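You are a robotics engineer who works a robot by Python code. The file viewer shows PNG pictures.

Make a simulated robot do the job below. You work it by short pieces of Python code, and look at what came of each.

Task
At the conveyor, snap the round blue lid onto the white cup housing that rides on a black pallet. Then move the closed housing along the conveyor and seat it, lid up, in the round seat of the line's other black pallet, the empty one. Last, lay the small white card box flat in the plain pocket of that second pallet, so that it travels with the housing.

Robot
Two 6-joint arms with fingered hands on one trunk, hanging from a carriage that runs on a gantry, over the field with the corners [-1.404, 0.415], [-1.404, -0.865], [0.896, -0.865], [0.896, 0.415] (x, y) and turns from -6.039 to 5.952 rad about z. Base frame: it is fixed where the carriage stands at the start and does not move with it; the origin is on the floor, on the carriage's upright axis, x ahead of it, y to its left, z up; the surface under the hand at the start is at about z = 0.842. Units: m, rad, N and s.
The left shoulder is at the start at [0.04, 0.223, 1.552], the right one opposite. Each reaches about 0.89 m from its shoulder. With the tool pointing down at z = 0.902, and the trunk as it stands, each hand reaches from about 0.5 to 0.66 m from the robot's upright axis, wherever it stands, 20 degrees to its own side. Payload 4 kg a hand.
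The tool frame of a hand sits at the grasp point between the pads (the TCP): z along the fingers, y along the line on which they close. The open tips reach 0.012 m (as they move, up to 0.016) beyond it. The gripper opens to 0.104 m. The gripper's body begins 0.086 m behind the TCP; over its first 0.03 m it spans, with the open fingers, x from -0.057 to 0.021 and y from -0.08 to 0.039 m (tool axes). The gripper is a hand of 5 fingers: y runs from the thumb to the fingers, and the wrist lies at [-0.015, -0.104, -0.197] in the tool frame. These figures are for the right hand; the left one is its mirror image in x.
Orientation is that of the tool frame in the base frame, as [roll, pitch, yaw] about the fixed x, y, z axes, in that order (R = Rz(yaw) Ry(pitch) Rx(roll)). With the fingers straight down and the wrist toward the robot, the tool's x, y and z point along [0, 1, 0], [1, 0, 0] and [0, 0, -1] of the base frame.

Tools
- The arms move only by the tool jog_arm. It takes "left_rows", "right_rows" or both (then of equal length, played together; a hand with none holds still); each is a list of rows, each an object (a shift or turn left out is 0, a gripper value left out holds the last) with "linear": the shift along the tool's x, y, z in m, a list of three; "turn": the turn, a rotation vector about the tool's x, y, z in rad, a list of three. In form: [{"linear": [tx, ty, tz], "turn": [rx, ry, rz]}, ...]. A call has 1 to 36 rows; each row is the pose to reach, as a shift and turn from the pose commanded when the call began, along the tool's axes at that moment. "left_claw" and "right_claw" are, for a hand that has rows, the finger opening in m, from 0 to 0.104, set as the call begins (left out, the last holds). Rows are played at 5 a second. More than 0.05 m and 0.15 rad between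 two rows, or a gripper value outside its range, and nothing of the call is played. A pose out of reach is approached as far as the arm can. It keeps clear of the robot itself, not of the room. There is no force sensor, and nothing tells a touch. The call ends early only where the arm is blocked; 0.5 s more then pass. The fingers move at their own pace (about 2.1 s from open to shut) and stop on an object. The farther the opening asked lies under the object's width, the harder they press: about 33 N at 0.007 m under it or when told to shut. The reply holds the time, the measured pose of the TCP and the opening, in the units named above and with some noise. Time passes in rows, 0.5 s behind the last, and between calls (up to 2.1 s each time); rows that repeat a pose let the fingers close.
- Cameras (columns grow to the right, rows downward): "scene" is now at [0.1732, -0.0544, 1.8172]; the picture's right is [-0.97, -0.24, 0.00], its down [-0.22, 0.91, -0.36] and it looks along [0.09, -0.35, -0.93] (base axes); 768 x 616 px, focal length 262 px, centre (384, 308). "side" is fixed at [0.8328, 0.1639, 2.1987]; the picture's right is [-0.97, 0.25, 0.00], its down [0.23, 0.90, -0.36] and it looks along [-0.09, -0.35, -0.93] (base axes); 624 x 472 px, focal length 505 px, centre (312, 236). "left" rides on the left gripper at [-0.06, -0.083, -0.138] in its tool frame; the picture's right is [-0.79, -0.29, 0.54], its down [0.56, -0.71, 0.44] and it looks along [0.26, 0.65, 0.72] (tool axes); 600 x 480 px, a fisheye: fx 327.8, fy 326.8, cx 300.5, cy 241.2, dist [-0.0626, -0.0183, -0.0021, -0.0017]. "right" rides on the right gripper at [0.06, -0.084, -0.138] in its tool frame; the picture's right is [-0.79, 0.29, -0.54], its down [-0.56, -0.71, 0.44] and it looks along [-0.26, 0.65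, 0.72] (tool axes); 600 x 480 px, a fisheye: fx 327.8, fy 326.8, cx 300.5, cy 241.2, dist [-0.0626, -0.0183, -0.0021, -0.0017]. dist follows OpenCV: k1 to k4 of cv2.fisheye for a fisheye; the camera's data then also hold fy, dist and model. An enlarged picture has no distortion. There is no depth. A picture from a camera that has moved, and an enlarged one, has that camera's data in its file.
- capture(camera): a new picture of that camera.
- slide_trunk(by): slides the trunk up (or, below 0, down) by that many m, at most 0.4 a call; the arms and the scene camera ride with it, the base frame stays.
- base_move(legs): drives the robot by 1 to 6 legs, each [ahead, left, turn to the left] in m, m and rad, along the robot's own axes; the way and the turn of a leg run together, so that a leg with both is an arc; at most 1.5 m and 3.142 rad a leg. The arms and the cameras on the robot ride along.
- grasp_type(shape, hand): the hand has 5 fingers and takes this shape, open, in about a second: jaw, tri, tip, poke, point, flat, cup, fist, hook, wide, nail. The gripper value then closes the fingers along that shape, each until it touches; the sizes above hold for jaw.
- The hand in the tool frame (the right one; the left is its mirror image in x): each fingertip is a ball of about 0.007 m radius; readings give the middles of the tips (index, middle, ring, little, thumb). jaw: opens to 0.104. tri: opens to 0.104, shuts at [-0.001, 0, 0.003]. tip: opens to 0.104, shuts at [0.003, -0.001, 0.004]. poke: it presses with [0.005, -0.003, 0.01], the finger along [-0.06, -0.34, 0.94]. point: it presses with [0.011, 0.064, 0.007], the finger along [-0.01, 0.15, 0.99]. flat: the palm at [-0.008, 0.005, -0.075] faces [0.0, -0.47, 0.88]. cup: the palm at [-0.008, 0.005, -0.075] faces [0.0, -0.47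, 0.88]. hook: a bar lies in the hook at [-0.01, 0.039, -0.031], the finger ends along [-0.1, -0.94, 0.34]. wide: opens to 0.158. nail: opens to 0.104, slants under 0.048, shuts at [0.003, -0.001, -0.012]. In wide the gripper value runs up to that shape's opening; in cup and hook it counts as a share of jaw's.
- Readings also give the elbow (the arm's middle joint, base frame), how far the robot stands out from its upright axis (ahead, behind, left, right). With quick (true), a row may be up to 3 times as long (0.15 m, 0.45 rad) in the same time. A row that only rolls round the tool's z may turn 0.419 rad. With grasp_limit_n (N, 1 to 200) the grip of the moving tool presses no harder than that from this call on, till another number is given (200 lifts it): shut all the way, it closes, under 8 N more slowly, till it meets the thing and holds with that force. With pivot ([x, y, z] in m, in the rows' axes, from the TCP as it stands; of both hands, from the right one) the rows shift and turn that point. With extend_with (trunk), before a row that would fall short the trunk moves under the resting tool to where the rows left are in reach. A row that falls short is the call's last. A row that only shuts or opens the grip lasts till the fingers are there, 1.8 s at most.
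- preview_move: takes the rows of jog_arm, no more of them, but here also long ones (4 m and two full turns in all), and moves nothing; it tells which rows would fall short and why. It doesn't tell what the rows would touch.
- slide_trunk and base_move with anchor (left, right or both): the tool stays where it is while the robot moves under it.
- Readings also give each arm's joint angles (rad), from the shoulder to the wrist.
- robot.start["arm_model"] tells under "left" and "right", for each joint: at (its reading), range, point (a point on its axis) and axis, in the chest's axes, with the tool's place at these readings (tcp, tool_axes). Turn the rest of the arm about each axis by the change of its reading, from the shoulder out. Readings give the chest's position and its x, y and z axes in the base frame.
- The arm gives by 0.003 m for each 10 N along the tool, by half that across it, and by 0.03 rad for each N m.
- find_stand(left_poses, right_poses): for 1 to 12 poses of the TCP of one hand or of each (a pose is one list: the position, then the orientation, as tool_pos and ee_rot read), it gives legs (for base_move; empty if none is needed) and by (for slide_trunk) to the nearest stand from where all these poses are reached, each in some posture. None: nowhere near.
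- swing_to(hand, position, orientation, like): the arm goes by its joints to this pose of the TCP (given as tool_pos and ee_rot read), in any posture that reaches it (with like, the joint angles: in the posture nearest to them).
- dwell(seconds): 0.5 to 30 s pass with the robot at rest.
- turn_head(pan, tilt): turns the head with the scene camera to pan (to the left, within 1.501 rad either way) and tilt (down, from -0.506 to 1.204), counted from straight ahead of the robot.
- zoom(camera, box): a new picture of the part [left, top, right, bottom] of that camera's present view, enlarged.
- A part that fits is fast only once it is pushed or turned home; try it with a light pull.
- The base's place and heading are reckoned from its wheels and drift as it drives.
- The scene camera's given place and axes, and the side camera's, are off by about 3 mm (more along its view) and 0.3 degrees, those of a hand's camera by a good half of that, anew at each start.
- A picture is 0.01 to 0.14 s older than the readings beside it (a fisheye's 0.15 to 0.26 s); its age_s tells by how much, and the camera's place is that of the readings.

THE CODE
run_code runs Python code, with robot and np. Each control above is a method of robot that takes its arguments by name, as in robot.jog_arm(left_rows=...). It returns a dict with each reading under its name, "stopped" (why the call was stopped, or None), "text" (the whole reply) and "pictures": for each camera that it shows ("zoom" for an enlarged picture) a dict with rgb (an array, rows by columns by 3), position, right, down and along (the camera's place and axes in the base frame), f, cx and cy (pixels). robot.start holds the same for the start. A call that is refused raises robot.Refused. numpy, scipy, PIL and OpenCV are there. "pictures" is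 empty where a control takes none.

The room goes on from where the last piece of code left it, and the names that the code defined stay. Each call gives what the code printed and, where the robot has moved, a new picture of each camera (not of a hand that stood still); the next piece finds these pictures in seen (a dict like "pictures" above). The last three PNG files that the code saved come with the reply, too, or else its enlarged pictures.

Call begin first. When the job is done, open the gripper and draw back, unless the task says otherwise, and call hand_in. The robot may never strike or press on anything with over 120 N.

Request:
begin()

```text
The code runs in /workdir/runs/start0.
time_s: 0.0
left_tool_pos: [0.5935, 0.4243, 1.0289]
left_ee_rot: [3.141, 0.001, 1.571]
left_grip_width: 0.1038
left_shape: jaw
left_fingertips: [[-0.0111, 0.058, 0.0031], [0.0102, 0.0588, 0.0039], [0.0316, 0.0583, 0.0006], [0.055, 0.0553, -0.0178], [0.0004, -0.0589, 0.0025]]
left_joint angles: [0.382, 0.321, 0.0, 1.175, 0.387, -0.935, -0.152]
left_elbow: [0.1922, 0.3311, 1.2599]
right_tool_pos: [0.3679, -0.4304, 1.1008]
right_ee_rot: [3.141, -0.001, 1.57]
right_grip_width: 0.1036
right_shape: jaw
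right_fingertips: [[0.0102, 0.0582, 0.0025], [-0.0099, 0.0589, 0.0036], [-0.0314, 0.0597, -0.0006], [-0.0544, 0.0549, -0.0179], [0.0008, -0.059, 0.0017]]
right_joint angles: [-0.562, 0.929, 0.0, 2.096, 0.41, -0.792, 0.6]
right_elbow: [-0.0455, -0.4965, 1.3634]
trunk travel left (down, up): [-0.725, 0.075]
robot x, y, heading: [0.0011, -0.0017, 0.002]
stands out: [0.668, 0.114, 0.487, 0.579]
chest position: [0.0006, 0.0004, 1.5524]
chest axes: [[1.0, 0.0, 0.0], [0.0, 1.0, 0.0], [0.0, 0.0, 1.0]]
head pan, tilt: [-1.332, 1.201]
at 0 s; pictures: scene, right, left, side
```

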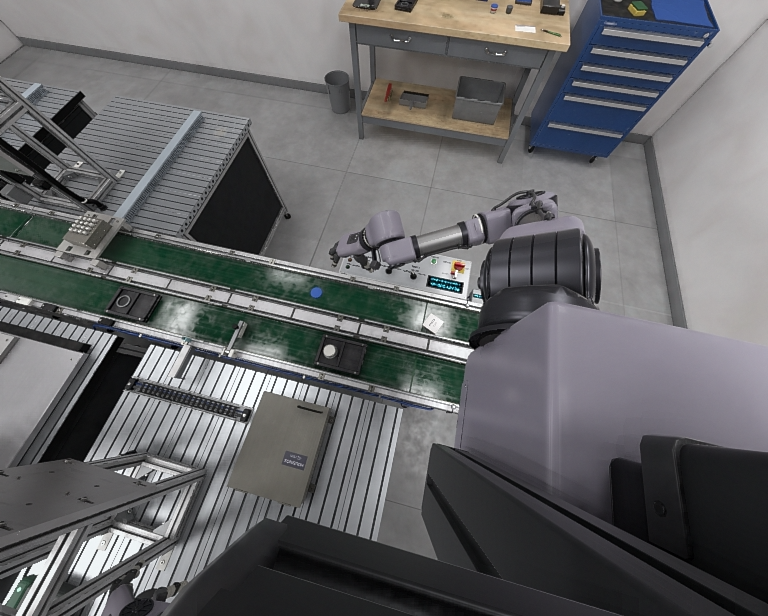

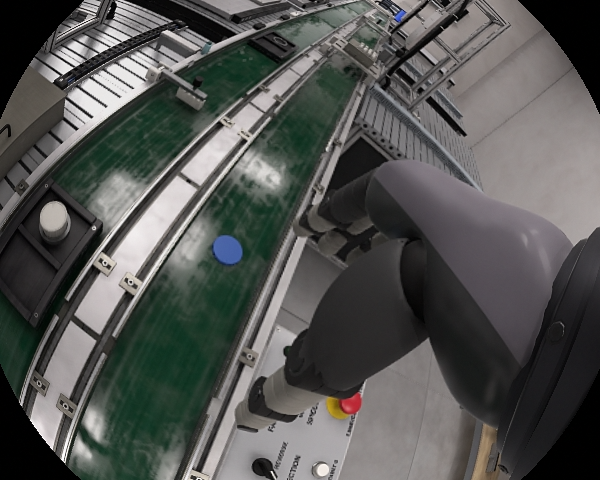

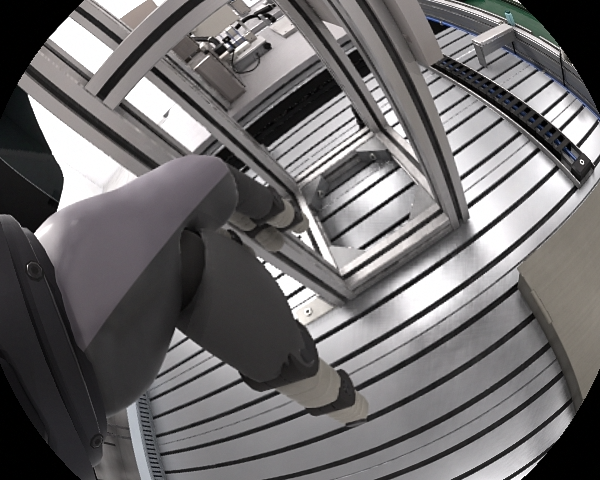

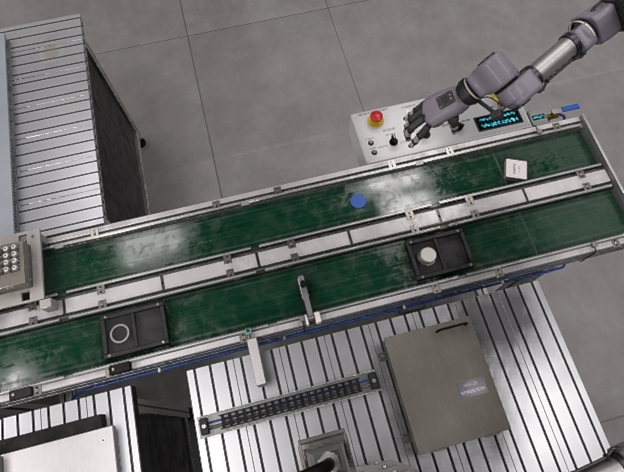

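```python
import numpy as np, cv2, json
from PIL import Image
from scipy.spatial.transform import Rotation as Rot
print(robot.start.keys())
for k,v in robot.start['pictures'].items():
    print(k,{a:(b if a!='rgb' else b.shape) for a,b in v.items()})
print(robot.start['arm_model'])
def save(p,name,scale=1):
    im=Image.fromarray(np.asarray(p['rgb'] if isinstance(p,dict) else p).astype(np.uint8))
    if scale!=1: im=im.resize((int(im.width*scale),int(im.height*scale)),Image.LANCZOS)
    im.save(name)
Z={}
for n,b in dict(h=[390,215,490,290],e=[85,290,185,365],lb=[330,130,550,240]).items():
    r=robot.zoom(camera='side',box=b)
    Z[n]=r['pictures']['zoom']
    save(Z[n],f'z_{n}.png')
    print({a:(b if a!='rgb' else b.shape) for a,b in Z[n].items()})
```

```text
dict_keys(['stopped', 'text', 'time_s', 'left_tool_pos', 'left_ee_rot', 'left_grip_width', 'left_shape', 'left_fingertips', 'left_joint angles', 'left_elbow', 'right_tool_pos', 'right_ee_rot', 'right_grip_width', 'right_shape', 'right_fingertips', 'right_joint angles', 'right_elbow', 'trunk travel left (down, up)', 'robot x, y, heading', 'stands out', 'chest position', 'chest axes', 'head pan, tilt', 'pictures', 'arm_model'])
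scene {'position': array([ 0.1732, -0.0544,  1.8172]), 'right': array([-0.9716, -0.2366,  0.    ]), 'down': array([-0.2205,  0.9056, -0.3624]), 'along': array([ 0.0857, -0.3521, -0.932 ]), 'f': 261.8, 'cx': 384.0, 'cy': 308.0, 'age_s': 0.026, 'rgb': (616, 768, 3)}
right {'position': array([ 0.2836, -0.3718,  1.2393]), 'right': array([ 0.2871, -0.7892,  0.5428]), 'down': array([-0.707 , -0.5569, -0.4357]), 'along': array([ 0.6463, -0.2587, -0.718 ]), 'f': 327.8, 'cx': 300.5, 'cy': 241.2, 'fy': 326.8, 'dist': array([-0.0626, -0.0183, -0.0021, -0.0017]), 'model': 'fisheye', 'age_s': 0.227, 'rgb': (480, 600, 3)}
left {'position': array([0.5095, 0.3637, 1.1691]), 'right': array([-0.2891, -0.7883, -0.5432]), 'down': array([-0.7055,  0.5589, -0.4357]), 'along': array([ 0.647 ,  0.2573, -0.7177]), 'f': 327.8, 'cx': 300.5, 'cy': 241.2, 'fy': 326.8, 'dist': array([-0.0626, -0.0183, -0.0021, -0.0017]), 'model': 'fisheye', 'age_s': 0.242, 'rgb': (480, 600, 3)}
side {'position': array([0.8328, 0.1639, 2.1987]), 'right': array([-0.969 ,  0.2472,  0.    ]), 'down': array([ 0.2306,  0.9042, -0.3594]), 'along': array([-0.0888, -0.3483, -0.9332]), 'f': 504.9, 'cx': 312.0, 'cy': 236.0, 'age_s': 0.038, 'rgb': (472, 624, 3)}
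{'left': {'at': [0.38258, 0.32062, 0.0, 1.17461, 0.38781, -0.93515, -0.15167], 'range': [[-1.15192, 2.96706], [-0.40143, 2.56563], [0.0, 0.0], [0.03491, 2.51327], [-2.86234, 2.86234], [-2.00713, 2.00713], [-3.00197, 3.00197]], 'point': [[0.04, 0.1524, 0.0], [0.04, 0.223, 0.0], [0.0766, 0.2555, -0.0909], [0.19, 0.3315, -0.2917], [0.2872, 0.3523, -0.3201], [0.4881, 0.4397, -0.3248], [0.5212, 0.4397, -0.3688]], 'axis': [[0.0, -1.0, 0.0], [0.9277, 0.0, 0.3733], [0.0, 0.0, 0.0], [0.1177, -0.949, -0.2924], [-0.9926, -0.1216, -0.0047], [0.1207, -0.9885, 0.0909], [-0.6019, -0.0001, 0.7986]], 'slides': [False, False, False, False, False, False, False], 'tcp': [0.5926, 0.4247, -0.5221], 'tool_axes': [[-0.0001, 1.0, 0.0], [1.0, 0.0001, 0.0001], [0.0001, 0.0, -1.0]]}, 'right': {'at': [-0.56252, 0.92904, 0.0, 2.09701, 0.4105, -0.79255, 0.60004], 'range': [[-1.15192, 2.96706], [-0.40143, 2.56563], [0.0, 0.0], [0.03491, 2.51327], [-2.86234, 2.86234], [-2.00713, 2.00713], [-3.00197, 3.00197]], 'point': [[0.04, -0.1523, 0.0], [0.04, -0.223, 0.0], [0.007, -0.3057, -0.0523], [-0.0442, -0.4987, -0.1904], [0.0484, -0.4799, -0.2322], [0.2639, -0.447, -0.2544], [0.297, -0.447, -0.2983]], 'axis': [[0.0, -1.0, 0.0], [-0.8459, 0.0, 0.5333], [0.0, 0.0, 0.0], [0.4272, -0.5986, 0.6776], [0.8918, 0.4023, -0.2069], [0.4511, -0.8253, 0.3398], [0.6019, 0.0003, -0.7986]], 'slides': [False, False, False, False, False, False, False], 'tcp': [0.3684, -0.4319, -0.4516], 'tool_axes': [[-0.0003, 1.0, 0.0001], [1.0, 0.0003, 0.0001], [0.0001, 0.0001, -1.0]]}}
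{'position': array([0.8328, 0.1639, 2.1987]), 'right': array([-0.969 ,  0.2472,  0.    ]), 'down': array([ 0.2306,  0.9042, -0.3594]), 'along': array([-0.0888, -0.3483, -0.9332]), 'f': 3150.3, 'cx': -486.7, 'cy': 133.0, 'age_s': 0.038, 'rgb': (472, 624, 3)}
{'position': array([0.8328, 0.1639, 2.1987]), 'right': array([-0.969 ,  0.2472,  0.    ]), 'down': array([ 0.2306,  0.9042, -0.3594]), 'along': array([-0.0888, -0.3483, -0.9332]), 'f': 3150.3, 'cx': 1416.5, 'cy': -335.0, 'age_s': 0.038, 'rgb': (472, 624, 3)}
{'position': array([0.8328, 0.1639, 2.1987]), 'right': array([-0.969 ,  0.2472,  0.    ]), 'down': array([ 0.2306,  0.9042, -0.3594]), 'along': array([-0.0888, -0.3483, -0.9332]), 'f': 1432.0, 'cx': -51.1, 'cy': 380.7, 'age_s': 0.038, 'rgb': (472, 624, 3)}
at 0 s; pictures: z_h.png, z_e.png, z_lb.png
```

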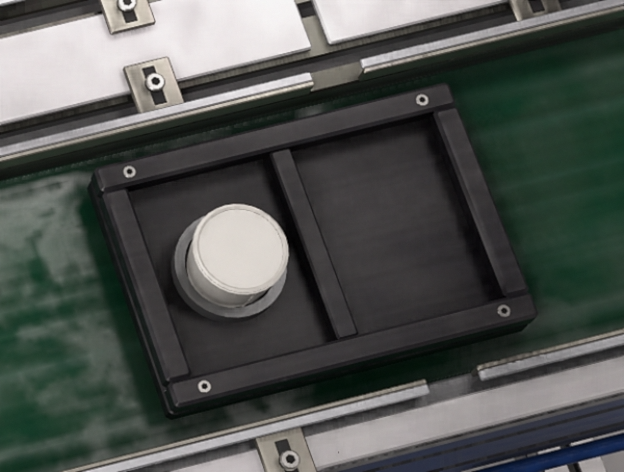

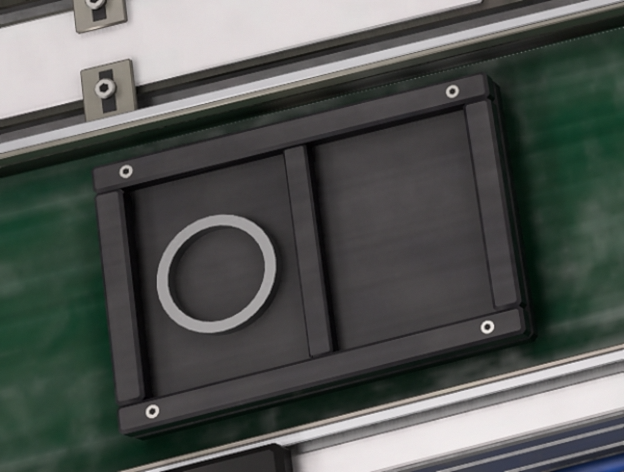

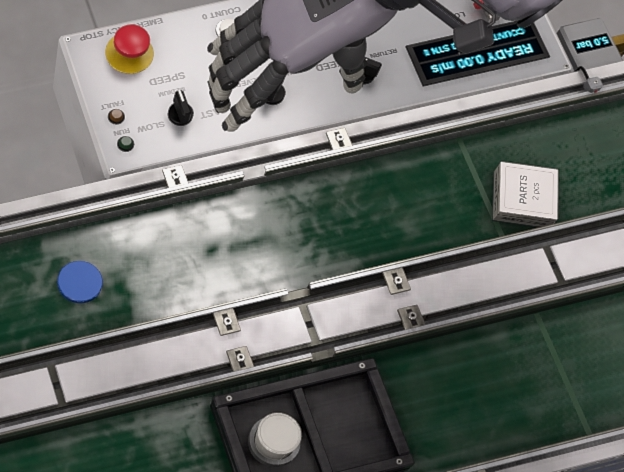

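```python
def zm(cam,box,name):
    r=robot.zoom(camera=cam,box=box); Z[name]=r['pictures']['zoom']; save(Z[name],f'z_{name}.png'); return Z[name]
zm('side',[340,187,376,214],'lid_s')
zm('right',[195,225,260,277],'lid_r')
zm('right',[0,170,130,290],'h_r')
for n in ['lid_s','lid_r','h_r']: print({a:(b if a!='rgb' else b.shape) for a,b in Z[n].items()})
```

```text
{'position': array([0.8328, 0.1639, 2.1987]), 'right': array([-0.969 ,  0.2472,  0.    ]), 'down': array([ 0.2306,  0.9042, -0.3594]), 'along': array([-0.0888, -0.3483, -0.9332]), 'f': 8077.7, 'cx': -424.0, 'cy': 804.0, 'age_s': 0.038, 'rgb': (472, 624, 3)}
{'position': array([ 0.2836, -0.3718,  1.2393]), 'right': array([ 0.2871, -0.7892,  0.5428]), 'down': array([-0.707 , -0.5569, -0.4357]), 'along': array([ 0.6463, -0.2587, -0.718 ]), 'f': 2238.2, 'cx': 816.8, 'cy': 229.3, 'age_s': 0.227, 'rgb': (600, 600, 3)}
{'position': array([ 0.2836, -0.3718,  1.2393]), 'right': array([ 0.2871, -0.7892,  0.5428]), 'down': array([-0.707 , -0.5569, -0.4357]), 'along': array([ 0.6463, -0.2587, -0.718 ]), 'f': 560.1, 'cx': 928.3, 'cy': 336.8, 'age_s': 0.227, 'rgb': (600, 600, 3)}
at 0 s; pictures: z_lid_s.png, z_lid_r.png, z_h_r.png
```

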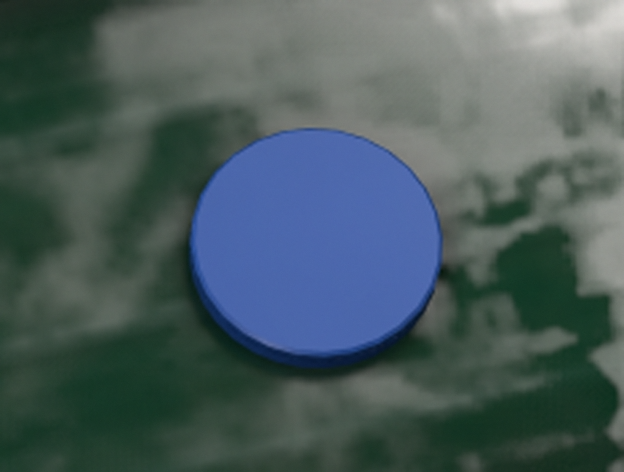

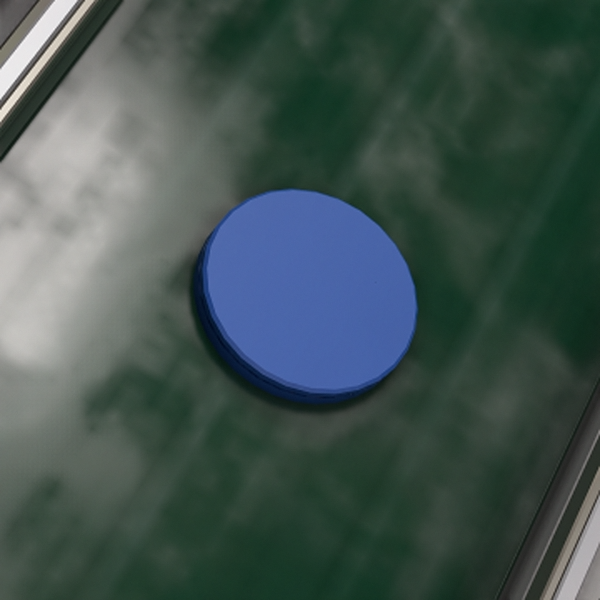

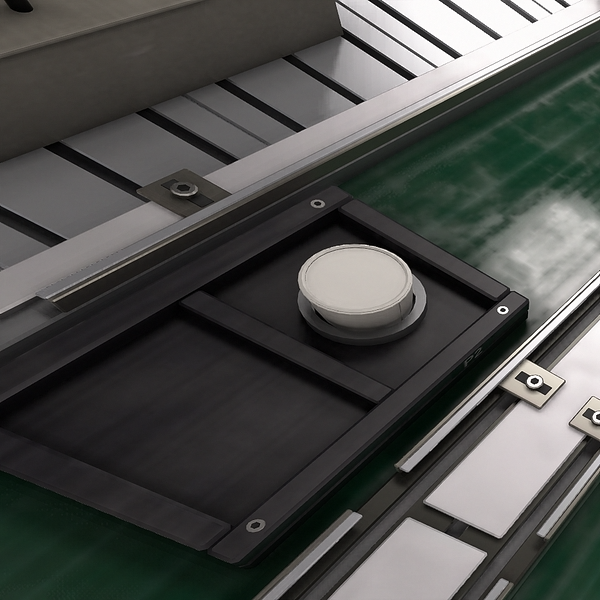

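```python
zm('side',[495,153,537,185],'box_s')
zm('scene',[412,308,456,343],'box_c')
zm('scene',[300,320,380,384],'h_c')
```

```text
at 0 s; pictures: z_box_s.png, z_box_c.png, z_h_c.png
```

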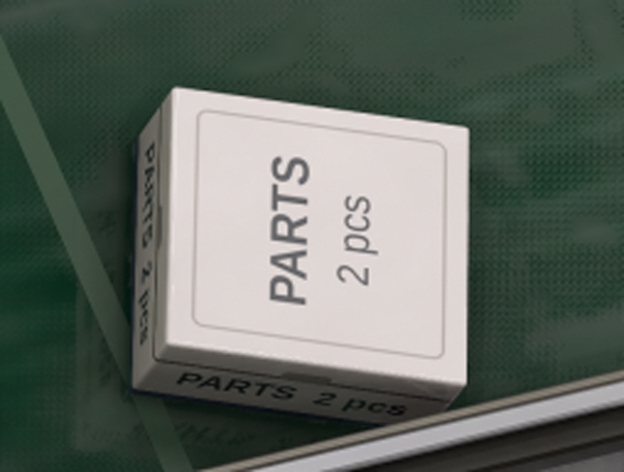

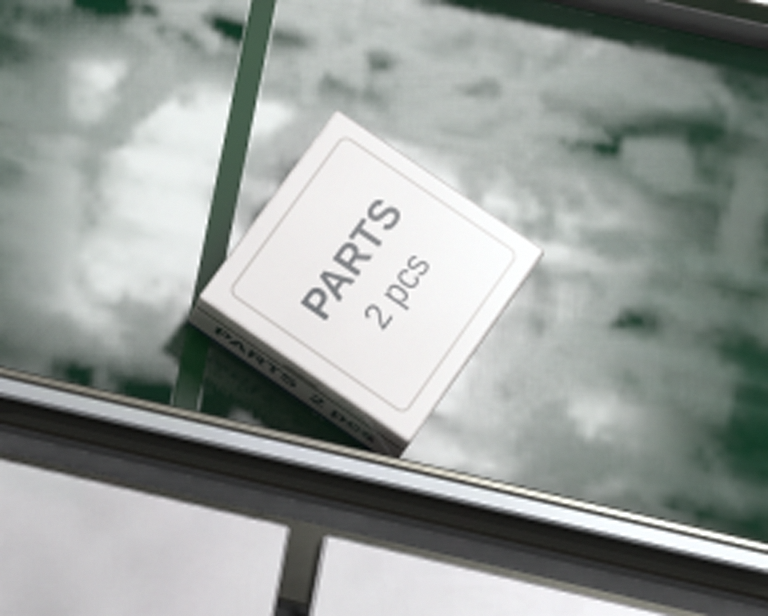

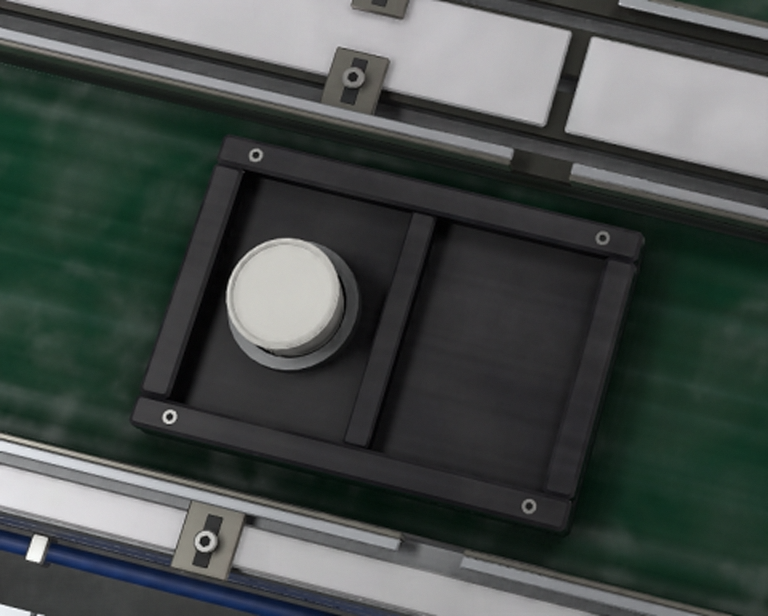

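```python
def ray(p,u,v):
    x=(u-p['cx'])/p['f']; y=(v-p['cy'])/p.get('fy',p['f'])
    if p.get('model')=='fisheye':
        xy=cv2.fisheye.undistortPoints(np.array([[[x,y]]],float),np.eye(3),np.array(p['dist'],float))[0,0]; x,y=xy
    d=np.array(p['along'])+x*np.array(p['right'])+y*np.array(p['down'])
    return np.array(p['position'],float), d/np.linalg.norm(d)
def onz(p,u,v,z):
    o,d=ray(p,u,v); return o+d*(z-o[2])/d[2]
def tri(*obs):
    A=np.zeros((3,3));b=np.zeros(3);L=[]
    for p,u,v in obs:
        o,d=ray(p,u,v); M=np.eye(3)-np.outer(d,d); A+=M;b+=M@o;L.append((o,M))
    X=np.linalg.solve(A,b)
    return X,[round(float(np.linalg.norm(M@(X-o)))*1000,1) for o,M in L]
def proj(p,X):
    X=np.atleast_2d(X)-np.array(p['position']); x=X@np.array(p['right']);y=X@np.array(p['down']);z=X@np.array(p['along'])
    if p.get('model')=='fisheye':
        r=np.hypot(x,y); th=np.arctan2(r,z); k=p['dist']; td=th*(1+k[0]*th**2+k[1]*th**4+k[2]*th**6+k[3]*th**8)
        return np.c_[p['cx']+p['f']*td*x/r,p['cy']+p['fy']*td*y/r]
    return np.c_[p['cx']+p['f']*x/z,p['cy']+p.get('fy',p['f'])*y/z]
np.set_printoptions(precision=4,suppress=True,linewidth=160)
print('lid',tri((Z['lid_s'],316,242),(Z['lid_r'],310,291)))
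print('housing top',tri((Z['h'],240,249),(Z['h_r'],355,279),(Z['h_c'],283,294)))
print('scr +x,-y',tri((Z['h'],129,172),(Z['h_r'],503,310),(Z['h_c'],256,155)))
print('scr +x,+y',tri((Z['h'],204,386),(Z['h_r'],318,204),(Z['h_c'],169,416)))
print('scr -x,-y',tri((Z['h'],422,99),(Z['h_r'],255,526),(Z['h_c'],602,238)))
print('scr -x,+y',tri((Z['h'],503,311),(Z['h_c'],529,506)))
for a,b in [((175,87),(337,112)),((469,127),(543,253)),((466,386),(408,443)),((157,343),(198,297))]:
    print('box',tri((Z['box_s'],*a),(Z['box_c'],*b)))
for uv in [(125,171),(452,91),(487,327),(152,411),(217,273)]:
    print(onz(Z['e'],*uv,0.86))
```

```text
lid (array([ 0.544 , -0.4159,  0.8439]), [0.1, 0.1])
housing top (array([ 0.4093, -0.1973,  0.8829]), [2.6, 2.7, 4.1])
scr +x,-y (array([ 0.4408, -0.2494,  0.866 ]), [2.8, 2.1, 4.2])
scr +x,+y (array([ 0.4407, -0.1458,  0.866 ]), [2.8, 2.2, 4.2])
scr -x,-y (array([ 0.3009, -0.2497,  0.8679]), [2.9, 2.1, 3.8])
scr -x,+y (array([ 0.3015, -0.1466,  0.8647]), [3.4, 3.4])
box (array([ 0.0788, -0.4314,  0.8688]), [2.9, 2.9])
box (array([ 0.0251, -0.4075,  0.8696]), [2.8, 2.8])
box (array([ 0.0481, -0.354 ,  0.8679]), [3.3, 3.3])
box (array([ 0.1022, -0.3793,  0.8641]), [2.8, 2.8])
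[ 1.2995 -0.2473  0.86  ]
[ 1.1588 -0.2475  0.86  ]
[ 1.1587 -0.143   0.86  ]
[ 1.2992 -0.1429  0.86  ]
[ 1.2663 -0.1938  0.86  ]
at 0 s; pictures: none, as the robot has not moved
```

```python
H={}
for n,(pan,tilt) in dict(a=(0.0,0.6),b=(-0.6,0.7),c=(0.8,0.6)).items():
    r=robot.turn_head(pan=pan,tilt=tilt)
    p=r['pictures'].get('scene') or robot.capture(camera='scene')['pictures']['scene']
    H[n]=p; save(p,f'head_{n}.png',1.3)
print(r['text'])
```

```text
time_s: 5.2
left_tool_pos: [0.5936, 0.4243, 1.0289]
left_ee_rot: [3.141, 0.001, 1.571]
left_grip_width: 0.1038
left_shape: jaw
left_fingertips: [[-0.0111, 0.058, 0.0031], [0.0102, 0.0588, 0.0039], [0.0316, 0.0583, 0.0006], [0.055, 0.0553, -0.0178], [0.0004, -0.0589, 0.0025]]
left_joint angles: [0.382, 0.321, 0.0, 1.175, 0.387, -0.935, -0.152]
left_elbow: [0.1922, 0.3311, 1.2599]
right_tool_pos: [0.3679, -0.4304, 1.1008]
right_ee_rot: [3.141, -0.001, 1.57]
right_grip_width: 0.1036
right_shape: jaw
right_fingertips: [[0.0102, 0.0582, 0.0025], [-0.0099, 0.0589, 0.0036], [-0.0314, 0.0597, -0.0006], [-0.0544, 0.0549, -0.0179], [0.0008, -0.059, 0.0017]]
right_joint angles: [-0.562, 0.929, 0.0, 2.098, 0.41, -0.792, 0.6]
right_elbow: [-0.0455, -0.4965, 1.3634]
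trunk travel left (down, up): [-0.725, 0.075]
robot x, y, heading: [0.0011, -0.0017, 0.002]
stands out: [0.668, 0.114, 0.487, 0.579]
chest position: [0.0006, 0.0004, 1.5524]
chest axes: [[1.0, 0.0, 0.0], [0.0, 1.0, 0.0], [0.0, 0.0, 1.0]]
head pan, tilt: [0.801, 0.602]
at 5 s; pictures: scene, side, head_a.png, head_b.png, head_c.png
```

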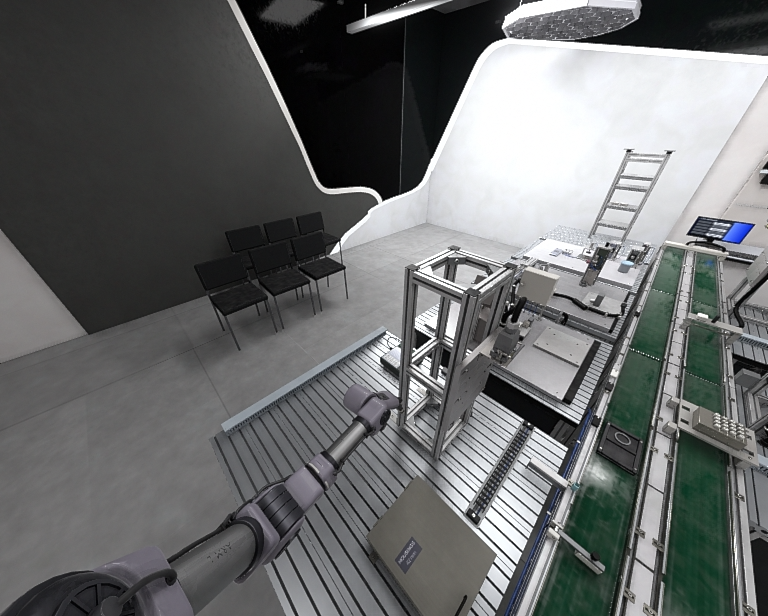

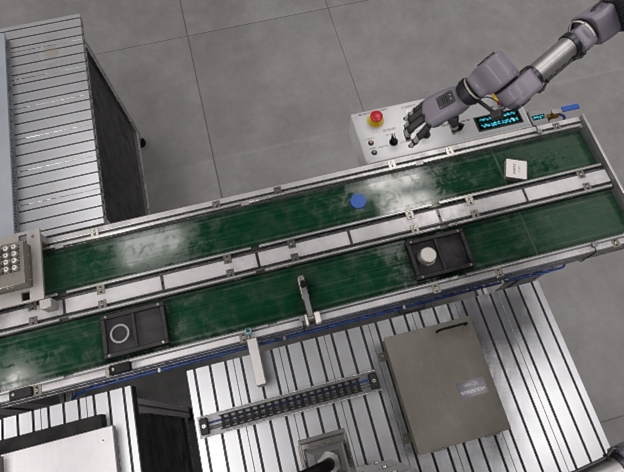

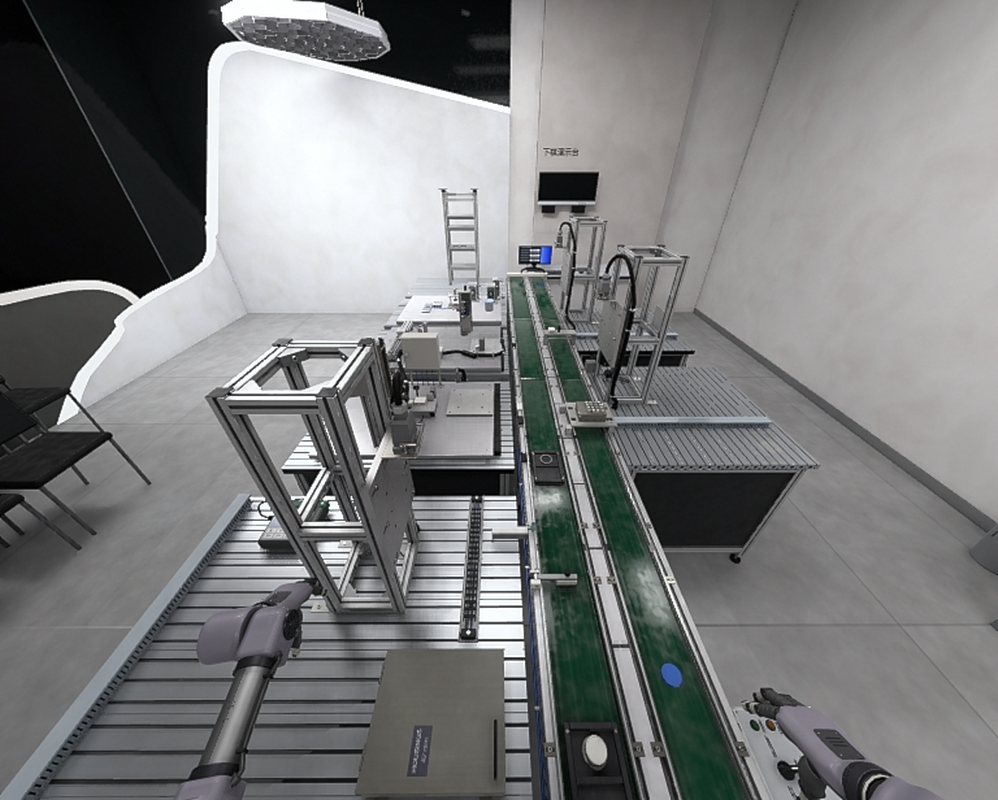

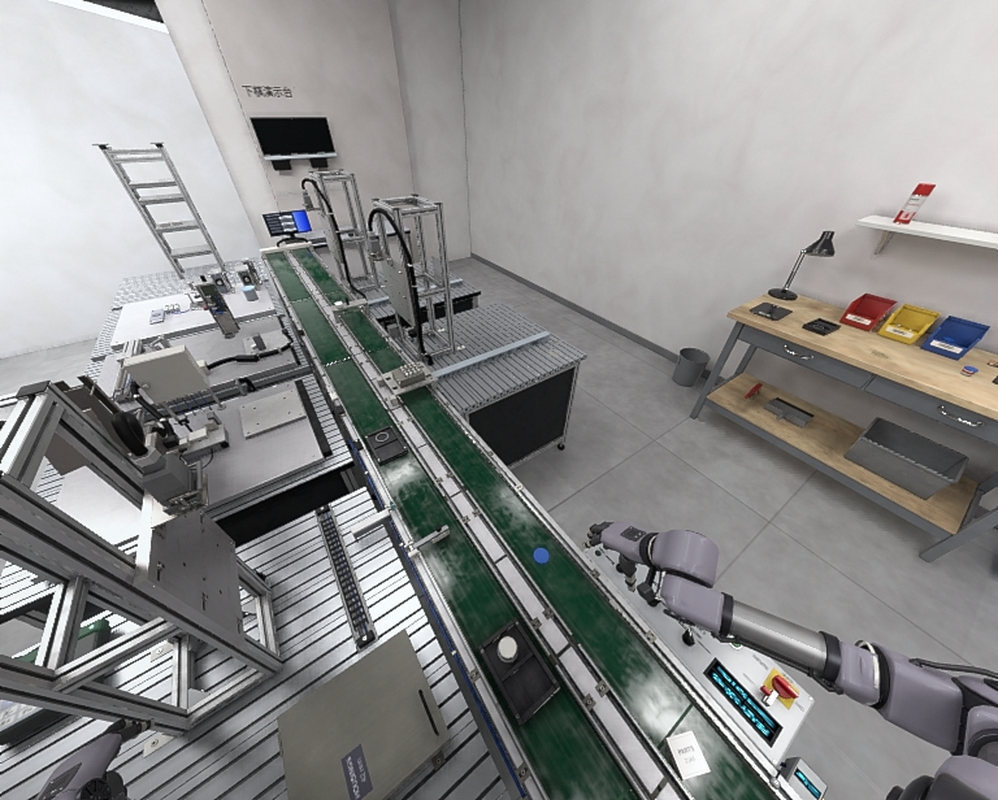

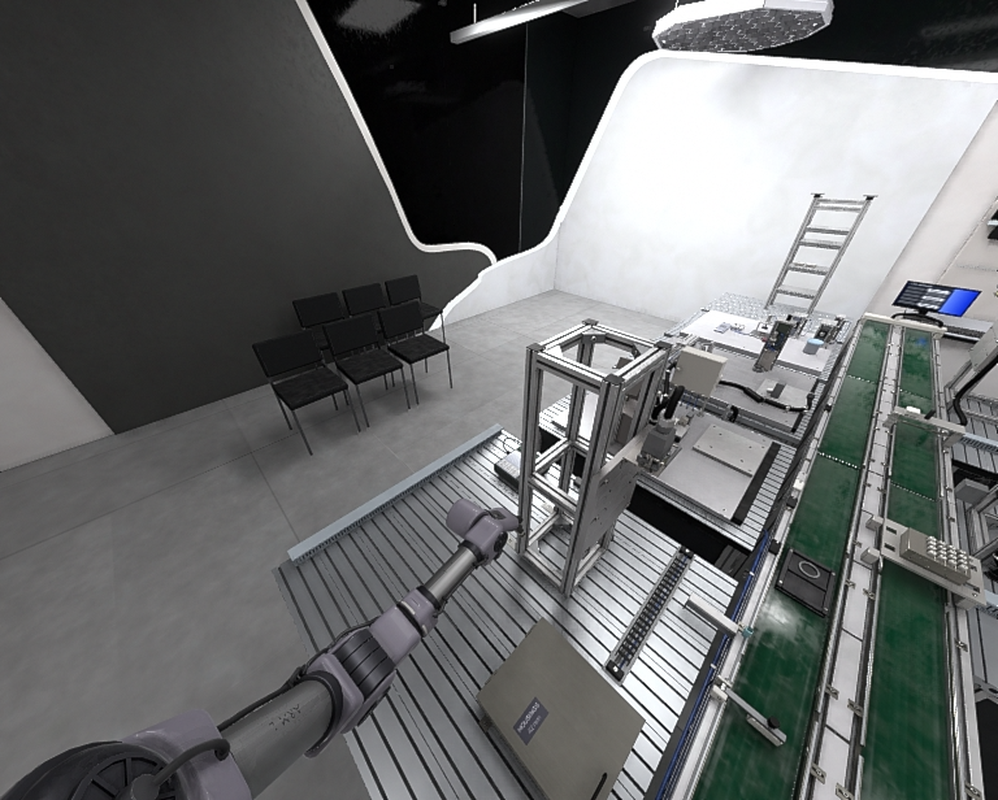

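```python
state={'r':r}
def Rm(e): return Rot.from_euler('xyz',e).as_matrix()
def pose(hand='right',r=None):
    r=r or state['r']; return np.array(r[hand+'_tool_pos'],float),Rm(r[hand+'_ee_rot'])
def down(yaw=0.0):  # yaw: heading of the tool y axis in base
    return Rm([np.pi,0,np.pi/2+yaw])
cmd={h:pose(h) for h in ['left','right']}
def rows_for(hand,way,step=0.03,astep=0.1):
    p0,R0=cmd[hand]; rows=[]; pa,Ra=p0,R0
    for p,R in way:
        p=np.array(p,float); R=Ra if R is None else R
        rv=Rot.from_matrix(Ra.T@R).as_rotvec()
        n=max(1,int(np.ceil(max(np.linalg.norm(p-pa)/step,np.linalg.norm(rv)/astep)-1e-6)))
        for i in range(1,n+1):
            pi=pa+(p-pa)*i/n; Ri=Ra@Rot.from_rotvec(rv*i/n).as_matrix()
            rows.append({'linear':(R0.T@(pi-p0)).tolist(),'turn':Rot.from_matrix(R0.T@Ri).as_rotvec().tolist()})
        pa,Ra=p,R
    return rows,(pa,Ra)
def prev(way,hand='right',step=0.1,astep=0.3):
    rows,_=rows_for(hand,way,step,astep)
    r=robot.preview_move(**{hand+'_rows':rows}); return r['text']
def go(p,R=None,hand='right',step=0.03,astep=0.1,claw=None,hold=0,way=None,quiet=False,**kw):
    rows,end=rows_for(hand,way or [(p,R)],step,astep)
    rows=rows+[rows[-1]]*hold
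    assert len(rows)<=36,len(rows)
    a={hand+'_rows':rows}
    if claw is not None: a[hand+'_claw']=claw
    r=robot.jog_arm(**a,**kw); state['r']=r
    mp,mR=pose(hand)
    if r['stopped']:
        print('STOPPED',r['stopped']); cmd[hand]=(mp,mR)
    else: cmd[hand]=end
    if not quiet: print(hand,'pos',mp,'err mm',(mp-end[0])*1000,'rot err',Rot.from_matrix(mR@end[1].T).as_rotvec(),'grip',r[hand+'_grip_width'],'chest',r['chest position'])
    return r
print(prev([((0.544,-0.416,0.95),down()),((0.544,-0.416,0.85),down())]))
print(prev([((0.409,-0.197,1.0),down()),((0.409,-0.197,0.87),down())]))
print(robot.find_stand(right_poses=[[0.544,-0.416,0.845,np.pi,0,np.pi/2],[0.544,-0.416,0.98,np.pi,0,np.pi/2],[0.409,-0.197,0.865,np.pi,0,np.pi/2],[0.409,-0.197,0.98,np.pi,0,np.pi/2]])['text'])
for uv in [(403,612),(333,612),(419,545)]:
    print(onz(H['a'],uv[0]/1.3,uv[1]/1.3,0.77))
print(tri((H['a'],328/1.3,392/1.3),(H['c'],612/1.3,380/1.3)))
```

```text
right hand would fall short: row 4 (row 4: the arm is stretched; short by 0.017 m and 0.0 rad; the last pose is in reach with the trunk moved by -0.1 m; with extend_with the robot looks for a place from which the rows are in reach)
right fingertips at the last pose, as now bent (base frame): [[0.602, -0.407, 0.846], [0.603, -0.428, 0.845], [0.603, -0.448, 0.85], [0.599, -0.472, 0.868], [0.485, -0.418, 0.848]]
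right hand would fall short: row 3, 4 (row 3: the arm would meet the robot's body; short by 0.019 m and 0.0 rad; another posture of the arm reaches the last pose; with extend_with the robot looks for a place from which the rows are in reach)
right fingertips at the last pose, as now bent (base frame): [[0.467, -0.188, 0.866], [0.468, -0.209, 0.865], [0.468, -0.23, 0.869], [0.464, -0.254, 0.887], [0.35, -0.199, 0.867]]
legs: [[0.075, 0.075, 0.0]]
by: -0.2
[0.7302 0.2869 0.77  ]
[0.7301 0.4954 0.77  ]
[0.9484 0.2819 0.77  ]
(array([0.7913, 0.3258, 1.5099]), [0.6, 0.6])
at 5 s; pictures: scene, side
```

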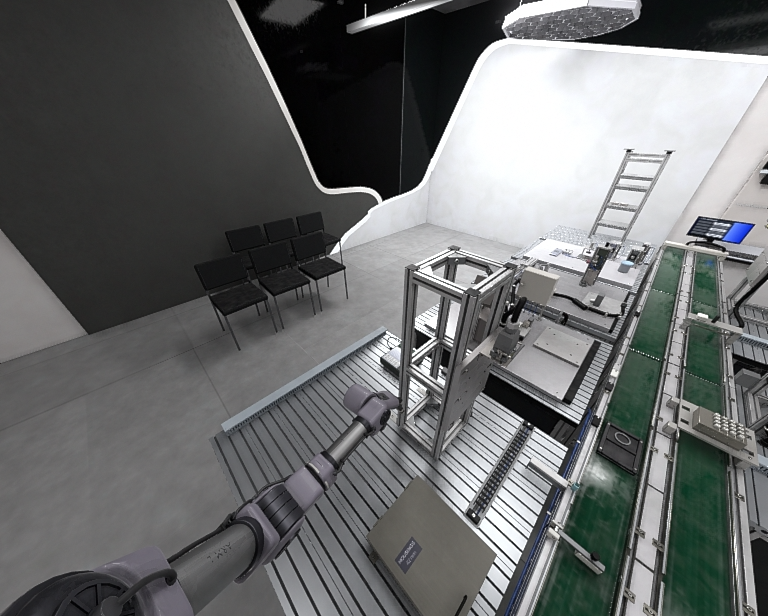

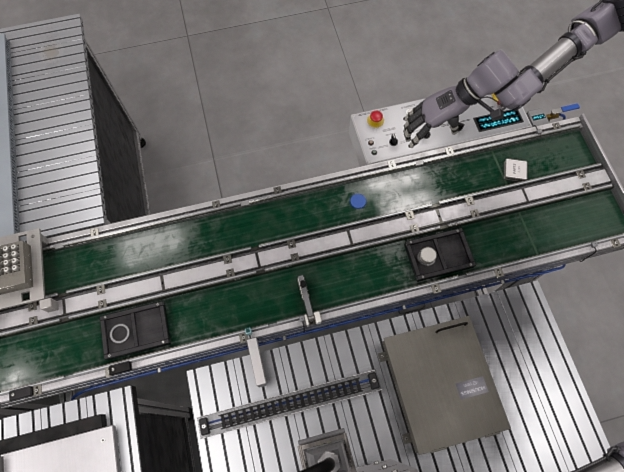

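```python
from scipy.optimize import least_squares
AM=robot.start['arm_model']
def fk(hand,q):
    m=AM[hand]; R=np.eye(3); t=np.zeros(3); pts=[]
    for i in range(7):
        pt=np.array(m['point'][i]); pts.append(R@pt+t)
        ax=np.array(m['axis'][i],float)
        if np.linalg.norm(ax)<0.5: continue
        Ri=Rot.from_rotvec(ax/np.linalg.norm(ax)*(q[i]-m['at'][i])).as_matrix()
        t=R@(pt-Ri@pt)+t; R=R@Ri
    return R@np.array(m['tcp'])+t, R@np.array(m['tool_axes']).T, np.array(pts)
def ik(hand,p,R,q0=None):
    m=AM[hand]; idx=[0,1,3,4,5,6]; q0=np.array(q0 if q0 is not None else m['at'],float)
    lo=np.array(m['range'])[idx,0]; hi=np.array(m['range'])[idx,1]
    def f(x):
        q=np.zeros(7); q[idx]=x; pp,RR,_=fk(hand,q)
        return np.r_[pp-p,0.2*Rot.from_matrix(RR@R.T).as_rotvec()]
    s=least_squares(f,np.clip(q0[idx],lo+1e-3,hi-1e-3),bounds=(lo,hi)); q=np.zeros(7); q[idx]=s.x
    return q,np.linalg.norm(s.fun)
for cz in [1.55,1.45,1.35]:
  print('chest z',cz)
  for x in [0.45,0.55]:
    for y in [0.0,0.1,0.2,0.3]:
        q,e=ik('left',np.array([x,y,0.85-cz]),down())
        print(x,y,np.round(q,2),round(e,4),'elbow',np.round(fk('left',q)[2][3]+[0,0,cz],2))
```

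```text
chest z 1.55
0.45 0.0 [ 0.14 -0.39  0.    0.62 -1.36 -0.35  1.15] 0.0 elbow [0.11 0.09 1.24]
0.45 0.1 [ 0.05 -0.3   0.    0.9  -0.72 -0.38  0.51] 0.0 elbow [0.09 0.12 1.22]
0.45 0.2 [ 0.02 -0.13  0.    1.07 -0.25 -0.45  0.15] 0.0 elbow [0.08 0.18 1.21]
0.45 0.3 [ 0.03  0.06  0.    1.1   0.1  -0.49 -0.06] 0.0 elbow [0.08 0.24 1.21]
0.55 0.0 [ 0.56 -0.28  0.    0.03 -1.85 -0.26  1.84] 0.0216 elbow [0.24 0.13 1.29]
0.55 0.1 [ 0.53 -0.16  0.    0.11 -1.63 -0.16  1.62] 0.0 elbow [0.24 0.17 1.27]
0.55 0.2 [ 0.42 -0.11  0.    0.48 -0.4  -0.27  0.36] 0.0 elbow [0.21 0.19 1.25]
0.55 0.3 [ 0.45  0.05  0.    0.52  0.15 -0.32 -0.13] 0.0 elbow [0.22 0.24 1.25]
chest z 1.45
0.45 0.0 [ 0.03 -0.4   0.    1.27 -0.17 -0.71 -0.05] 0.0663 elbow [0.08 0.09 1.13]
0.45 0.1 [-0.07 -0.4   0.    1.43 -0.43 -0.73  0.07] 0.0058 elbow [0.05 0.09 1.13]
0.45 0.2 [-0.08 -0.19  0.    1.55 -0.19 -0.82  0.01] 0.0 elbow [0.04 0.16 1.11]
0.45 0.3 [-0.09  0.08  0.    1.56  0.08 -0.83 -0.  ] 0.0 elbow [0.04 0.25 1.11]
0.55 0.0 [ 0.38 -0.4   0.    0.7  -0.71 -0.53  0.54] 0.0301 elbow [0.18 0.09 1.17]
0.55 0.1 [ 0.24 -0.33  0.    1.06 -0.48 -0.69  0.25] 0.0 elbow [0.15 0.11 1.14]
0.55 0.2 [ 0.22 -0.15  0.    1.19 -0.19 -0.76  0.08] 0.0 elbow [0.14 0.17 1.12]
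0.55 0.3 [ 0.22  0.06  0.    1.21  0.08 -0.78 -0.03] 0.0 elbow [0.15 0.24 1.12]
chest z 1.35
0.45 0.0 [ 0.03 -0.4   0.    1.65 -0.   -1.13 -0.17] 0.095 elbow [0.08 0.09 1.03]
0.45 0.1 [-0.05 -0.4   0.    1.79 -0.22 -1.11 -0.14] 0.0353 elbow [0.05 0.09 1.03]
0.45 0.2 [-0.09 -0.25  0.    1.87 -0.21 -1.13 -0.08] 0.0 elbow [0.04 0.14 1.02]
0.45 0.3 [-0.1   0.11  0.    1.9   0.09 -1.15  0.04] 0.0 elbow [0.04 0.26 1.01]
0.55 0.0 [ 0.34 -0.4   0.    1.23 -0.21 -1.01  0.04] 0.0648 elbow [0.17 0.09 1.06]
0.55 0.1 [ 0.21 -0.4   0.    1.43 -0.41 -1.02  0.06] 0.0058 elbow [0.14 0.09 1.05]
0.55 0.2 [ 0.2  -0.19  0.    1.54 -0.19 -1.09  0.01] 0.0 elbow [0.14 0.16 1.02]
0.55 0.3 [ 0.2   0.08  0.    1.56  0.08 -1.11 -0.  ] 0.0 elbow [0.14 0.25 1.02]
at 5 s; pictures: none, as the robot has not moved
```

```python
r=go((0.45,0.38,1.17),down(),hand='left')
def sync(r):
    state['r']=r
    for h in ['left','right']: cmd[h]=pose(h)
r=robot.slide_trunk(by=-0.1); sync(r); print(r['text'])
r=robot.turn_head(pan=-0.6,tilt=1.1); sync(r)
print(prev([((0.544,-0.416,0.96),down()),((0.544,-0.416,0.845),down()),((0.544,-0.416,0.96),down()),((0.409,-0.197,0.96),down()),((0.409,-0.197,0.87),down())]))
r=go((0.53,-0.416,0.95),down())
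```

```text
left pos [0.451  0.3785 1.1717] err mm [ 1.  -1.5  1.7] rot err [-0.001  -0.0006  0.0002] grip 0.1036 chest [0.0006, 0.0004, 1.5524]
time_s: 9.0
left_tool_pos: [0.449, 0.3788, 1.0721]
left_ee_rot: [3.141, 0.001, 1.571]
left_grip_width: 0.1036
left_shape: jaw
left_fingertips: [[-0.0111, 0.058, 0.0031], [0.0102, 0.0588, 0.0039], [0.0316, 0.0583, 0.0006], [0.055, 0.0553, -0.0178], [0.0004, -0.0589, 0.0025]]
left_joint angles: [-0.094, 0.581, 0.0, 2.142, 0.431, -1.333, 0.309]
left_elbow: [0.0427, 0.4122, 1.1662]
right_tool_pos: [0.3691, -0.4311, 1.0002]
right_ee_rot: [3.141, -0.001, 1.57]
right_grip_width: 0.1036
right_shape: jaw
right_fingertips: [[0.0102, 0.0582, 0.0025], [-0.0099, 0.0589, 0.0036], [-0.0314, 0.0597, -0.0006], [-0.0544, 0.0549, -0.0179], [0.0008, -0.059, 0.0017]]
right_joint angles: [-0.557, 0.918, 0.0, 2.091, 0.412, -0.794, 0.586]
right_elbow: [-0.0421, -0.4936, 1.26]
trunk travel left (down, up): [-0.625, 0.175]
robot x, y, heading: [0.0011, -0.0017, 0.002]
stands out: [0.525, 0.114, 0.487, 0.576]
chest position: [-0.001, -0.0003, 1.4542]
chest axes: [[1.0, 0.0, 0.0], [0.0, 1.0, 0.0001], [0.0, -0.0001, 1.0]]
head pan, tilt: [0.801, 0.602]
right hand would fall short: row 9, 10 (row 9: the arm would meet the robot's body; short by 0.027 m and 0.0 rad; the last pose is in reach with the trunk moved by 0.05 m; with extend_with the robot looks for a place from which the rows are in reach)
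right fingertips at the last pose, as now bent (base frame): [[0.466, -0.187, 0.867], [0.467, -0.208, 0.866], [0.467, -0.229, 0.87], [0.463, -0.253, 0.888], [0.349, -0.198, 0.868]]
right pos [ 0.529  -0.4175  0.9508] err mm [-1.  -1.5  0.8] rot err [ 0.001  -0.0006 -0.0008] grip 0.1035 chest [-0.001, -0.0004, 1.4542]
at 13 s; pictures: scene, right, left, side
```

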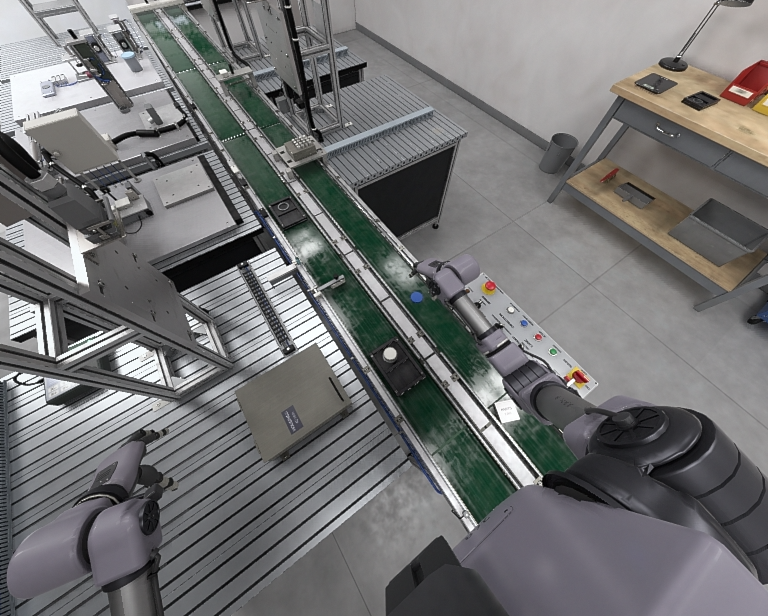

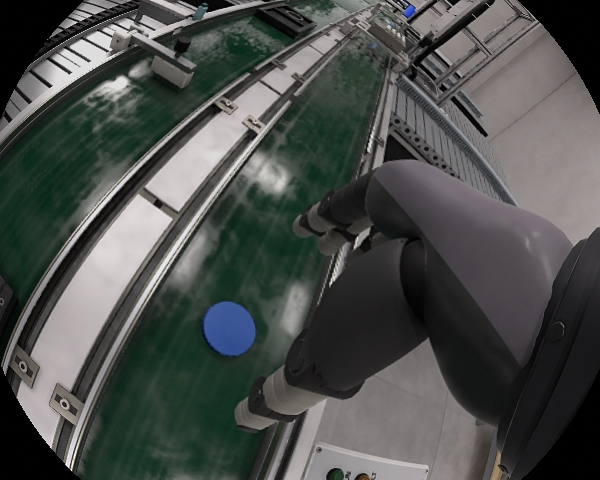

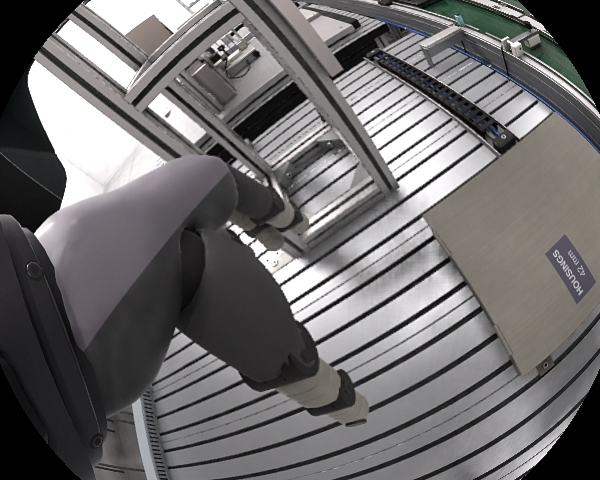

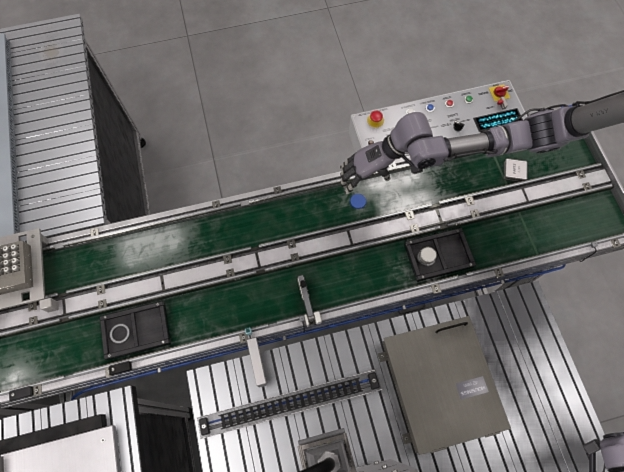

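```python
def zpt(cam,X,half,name,pic=None):
    p=pic or robot.capture(camera=cam)['pictures'][cam]
    u,v=proj(p,X)[0]; h,w=p['rgb'].shape[:2]
    box=[max(0,int(u-half)),max(0,int(v-half)),min(w,int(u+half)),min(h,int(v+half))]
    return zm(cam,box,name)
p=zpt('right',[0.544,-0.416,0.844],45,'lid_r2')
print({a:(b if a!='rgb' else b.shape) for a,b in p.items()})
log=[]
log.append((cmd['right'][0].copy(),pose()[0]))
```

```text
{'position': array([ 0.4452, -0.3543,  1.0902]), 'right': array([ 0.2893, -0.7888,  0.5423]), 'down': array([-0.7062, -0.5583, -0.4354]), 'along': array([ 0.6462, -0.257 , -0.7186]), 'f': 1824.7, 'cx': 730.2, 'cy': -235.8, 'age_s': 0.247, 'rgb': (600, 600, 3)}
at 13 s; pictures: z_lid_r2.png
```

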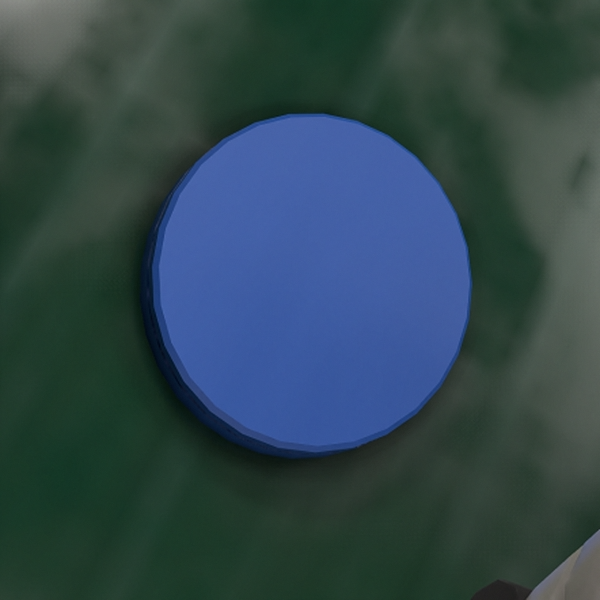

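```python
def Rax(axis,a): return Rot.from_rotvec(np.array(axis,float)*a).as_matrix()
R1=Rax([0,1,0],-0.35)@down()
print(prev([((0.44,-0.416,0.91),R1)]))
q,e=ik('right',np.array([0.44,-0.416,0.91])-np.array(state['r']['chest position']),R1); print(q,e,fk('right',q)[2]+state['r']['chest position'])
```

```text
every row is in reach
right fingertips at the last pose, as now bent (base frame): [[0.495, -0.406, 0.928], [0.496, -0.427, 0.927], [0.495, -0.448, 0.931], [0.485, -0.472, 0.946], [0.385, -0.417, 0.888]]
[-0.3036  0.4349  0.      1.6646  0.3276 -0.3587  0.1129] 3.34901488321736e-08 [[ 0.039  -0.1527  1.4542]
 [ 0.039  -0.2234  1.4542]
 [ 0.011  -0.2669  1.3648]
 [-0.0254 -0.3684  1.1473]
 [ 0.0655 -0.3772  1.099 ]
 [ 0.2742 -0.431   1.0594]
 [ 0.3204 -0.4311  1.0295]]
at 13 s; pictures: scene, side
```

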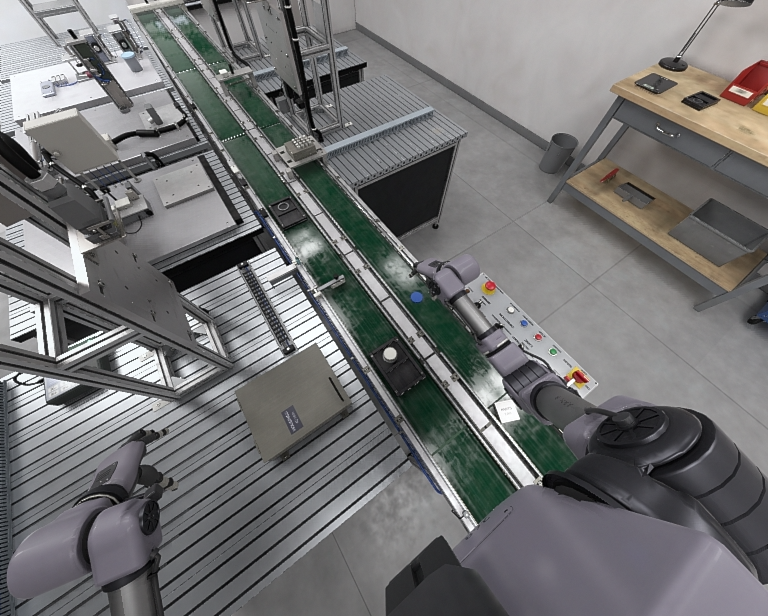

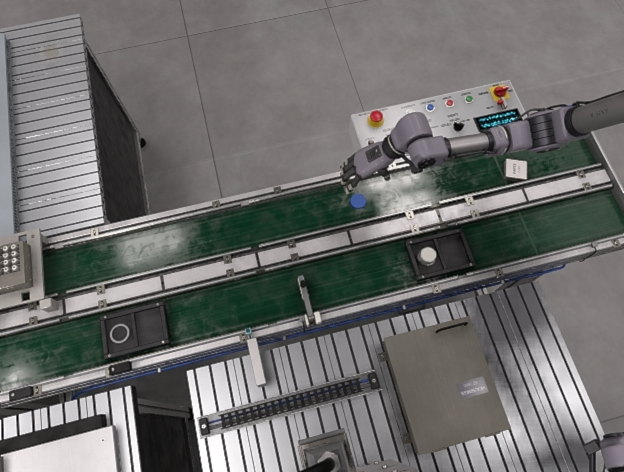

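```python
R1=Rax([0,1,0],-0.5)@down()
r=go((0.46,-0.416,0.92),R1); log.append((cmd['right'][0].copy(),pose()[0]))
p=zpt('right',[0.544,-0.416,0.842],45,'lid_r3')
print({a:(b if a!='rgb' else b.shape) for a,b in p.items()})
```

```text
right pos [ 0.4583 -0.4172  0.92  ] err mm [-1.7 -1.2  0. ] rot err [-0.004  -0.0026  0.0002] grip 0.1035 chest [-0.0009, -0.0004, 1.4542]
{'position': array([ 0.3185, -0.3563,  1.0026]), 'right': array([-0.0087, -0.7857,  0.6186]), 'down': array([-0.4094, -0.5616, -0.719 ]), 'along': array([ 0.9123, -0.2595, -0.3168]), 'f': 1937.9, 'cx': 708.1, 'cy': -124.0, 'age_s': 0.253, 'rgb': (600, 600, 3)}
at 14 s; pictures: scene, right, side, z_lid_r3.png
```

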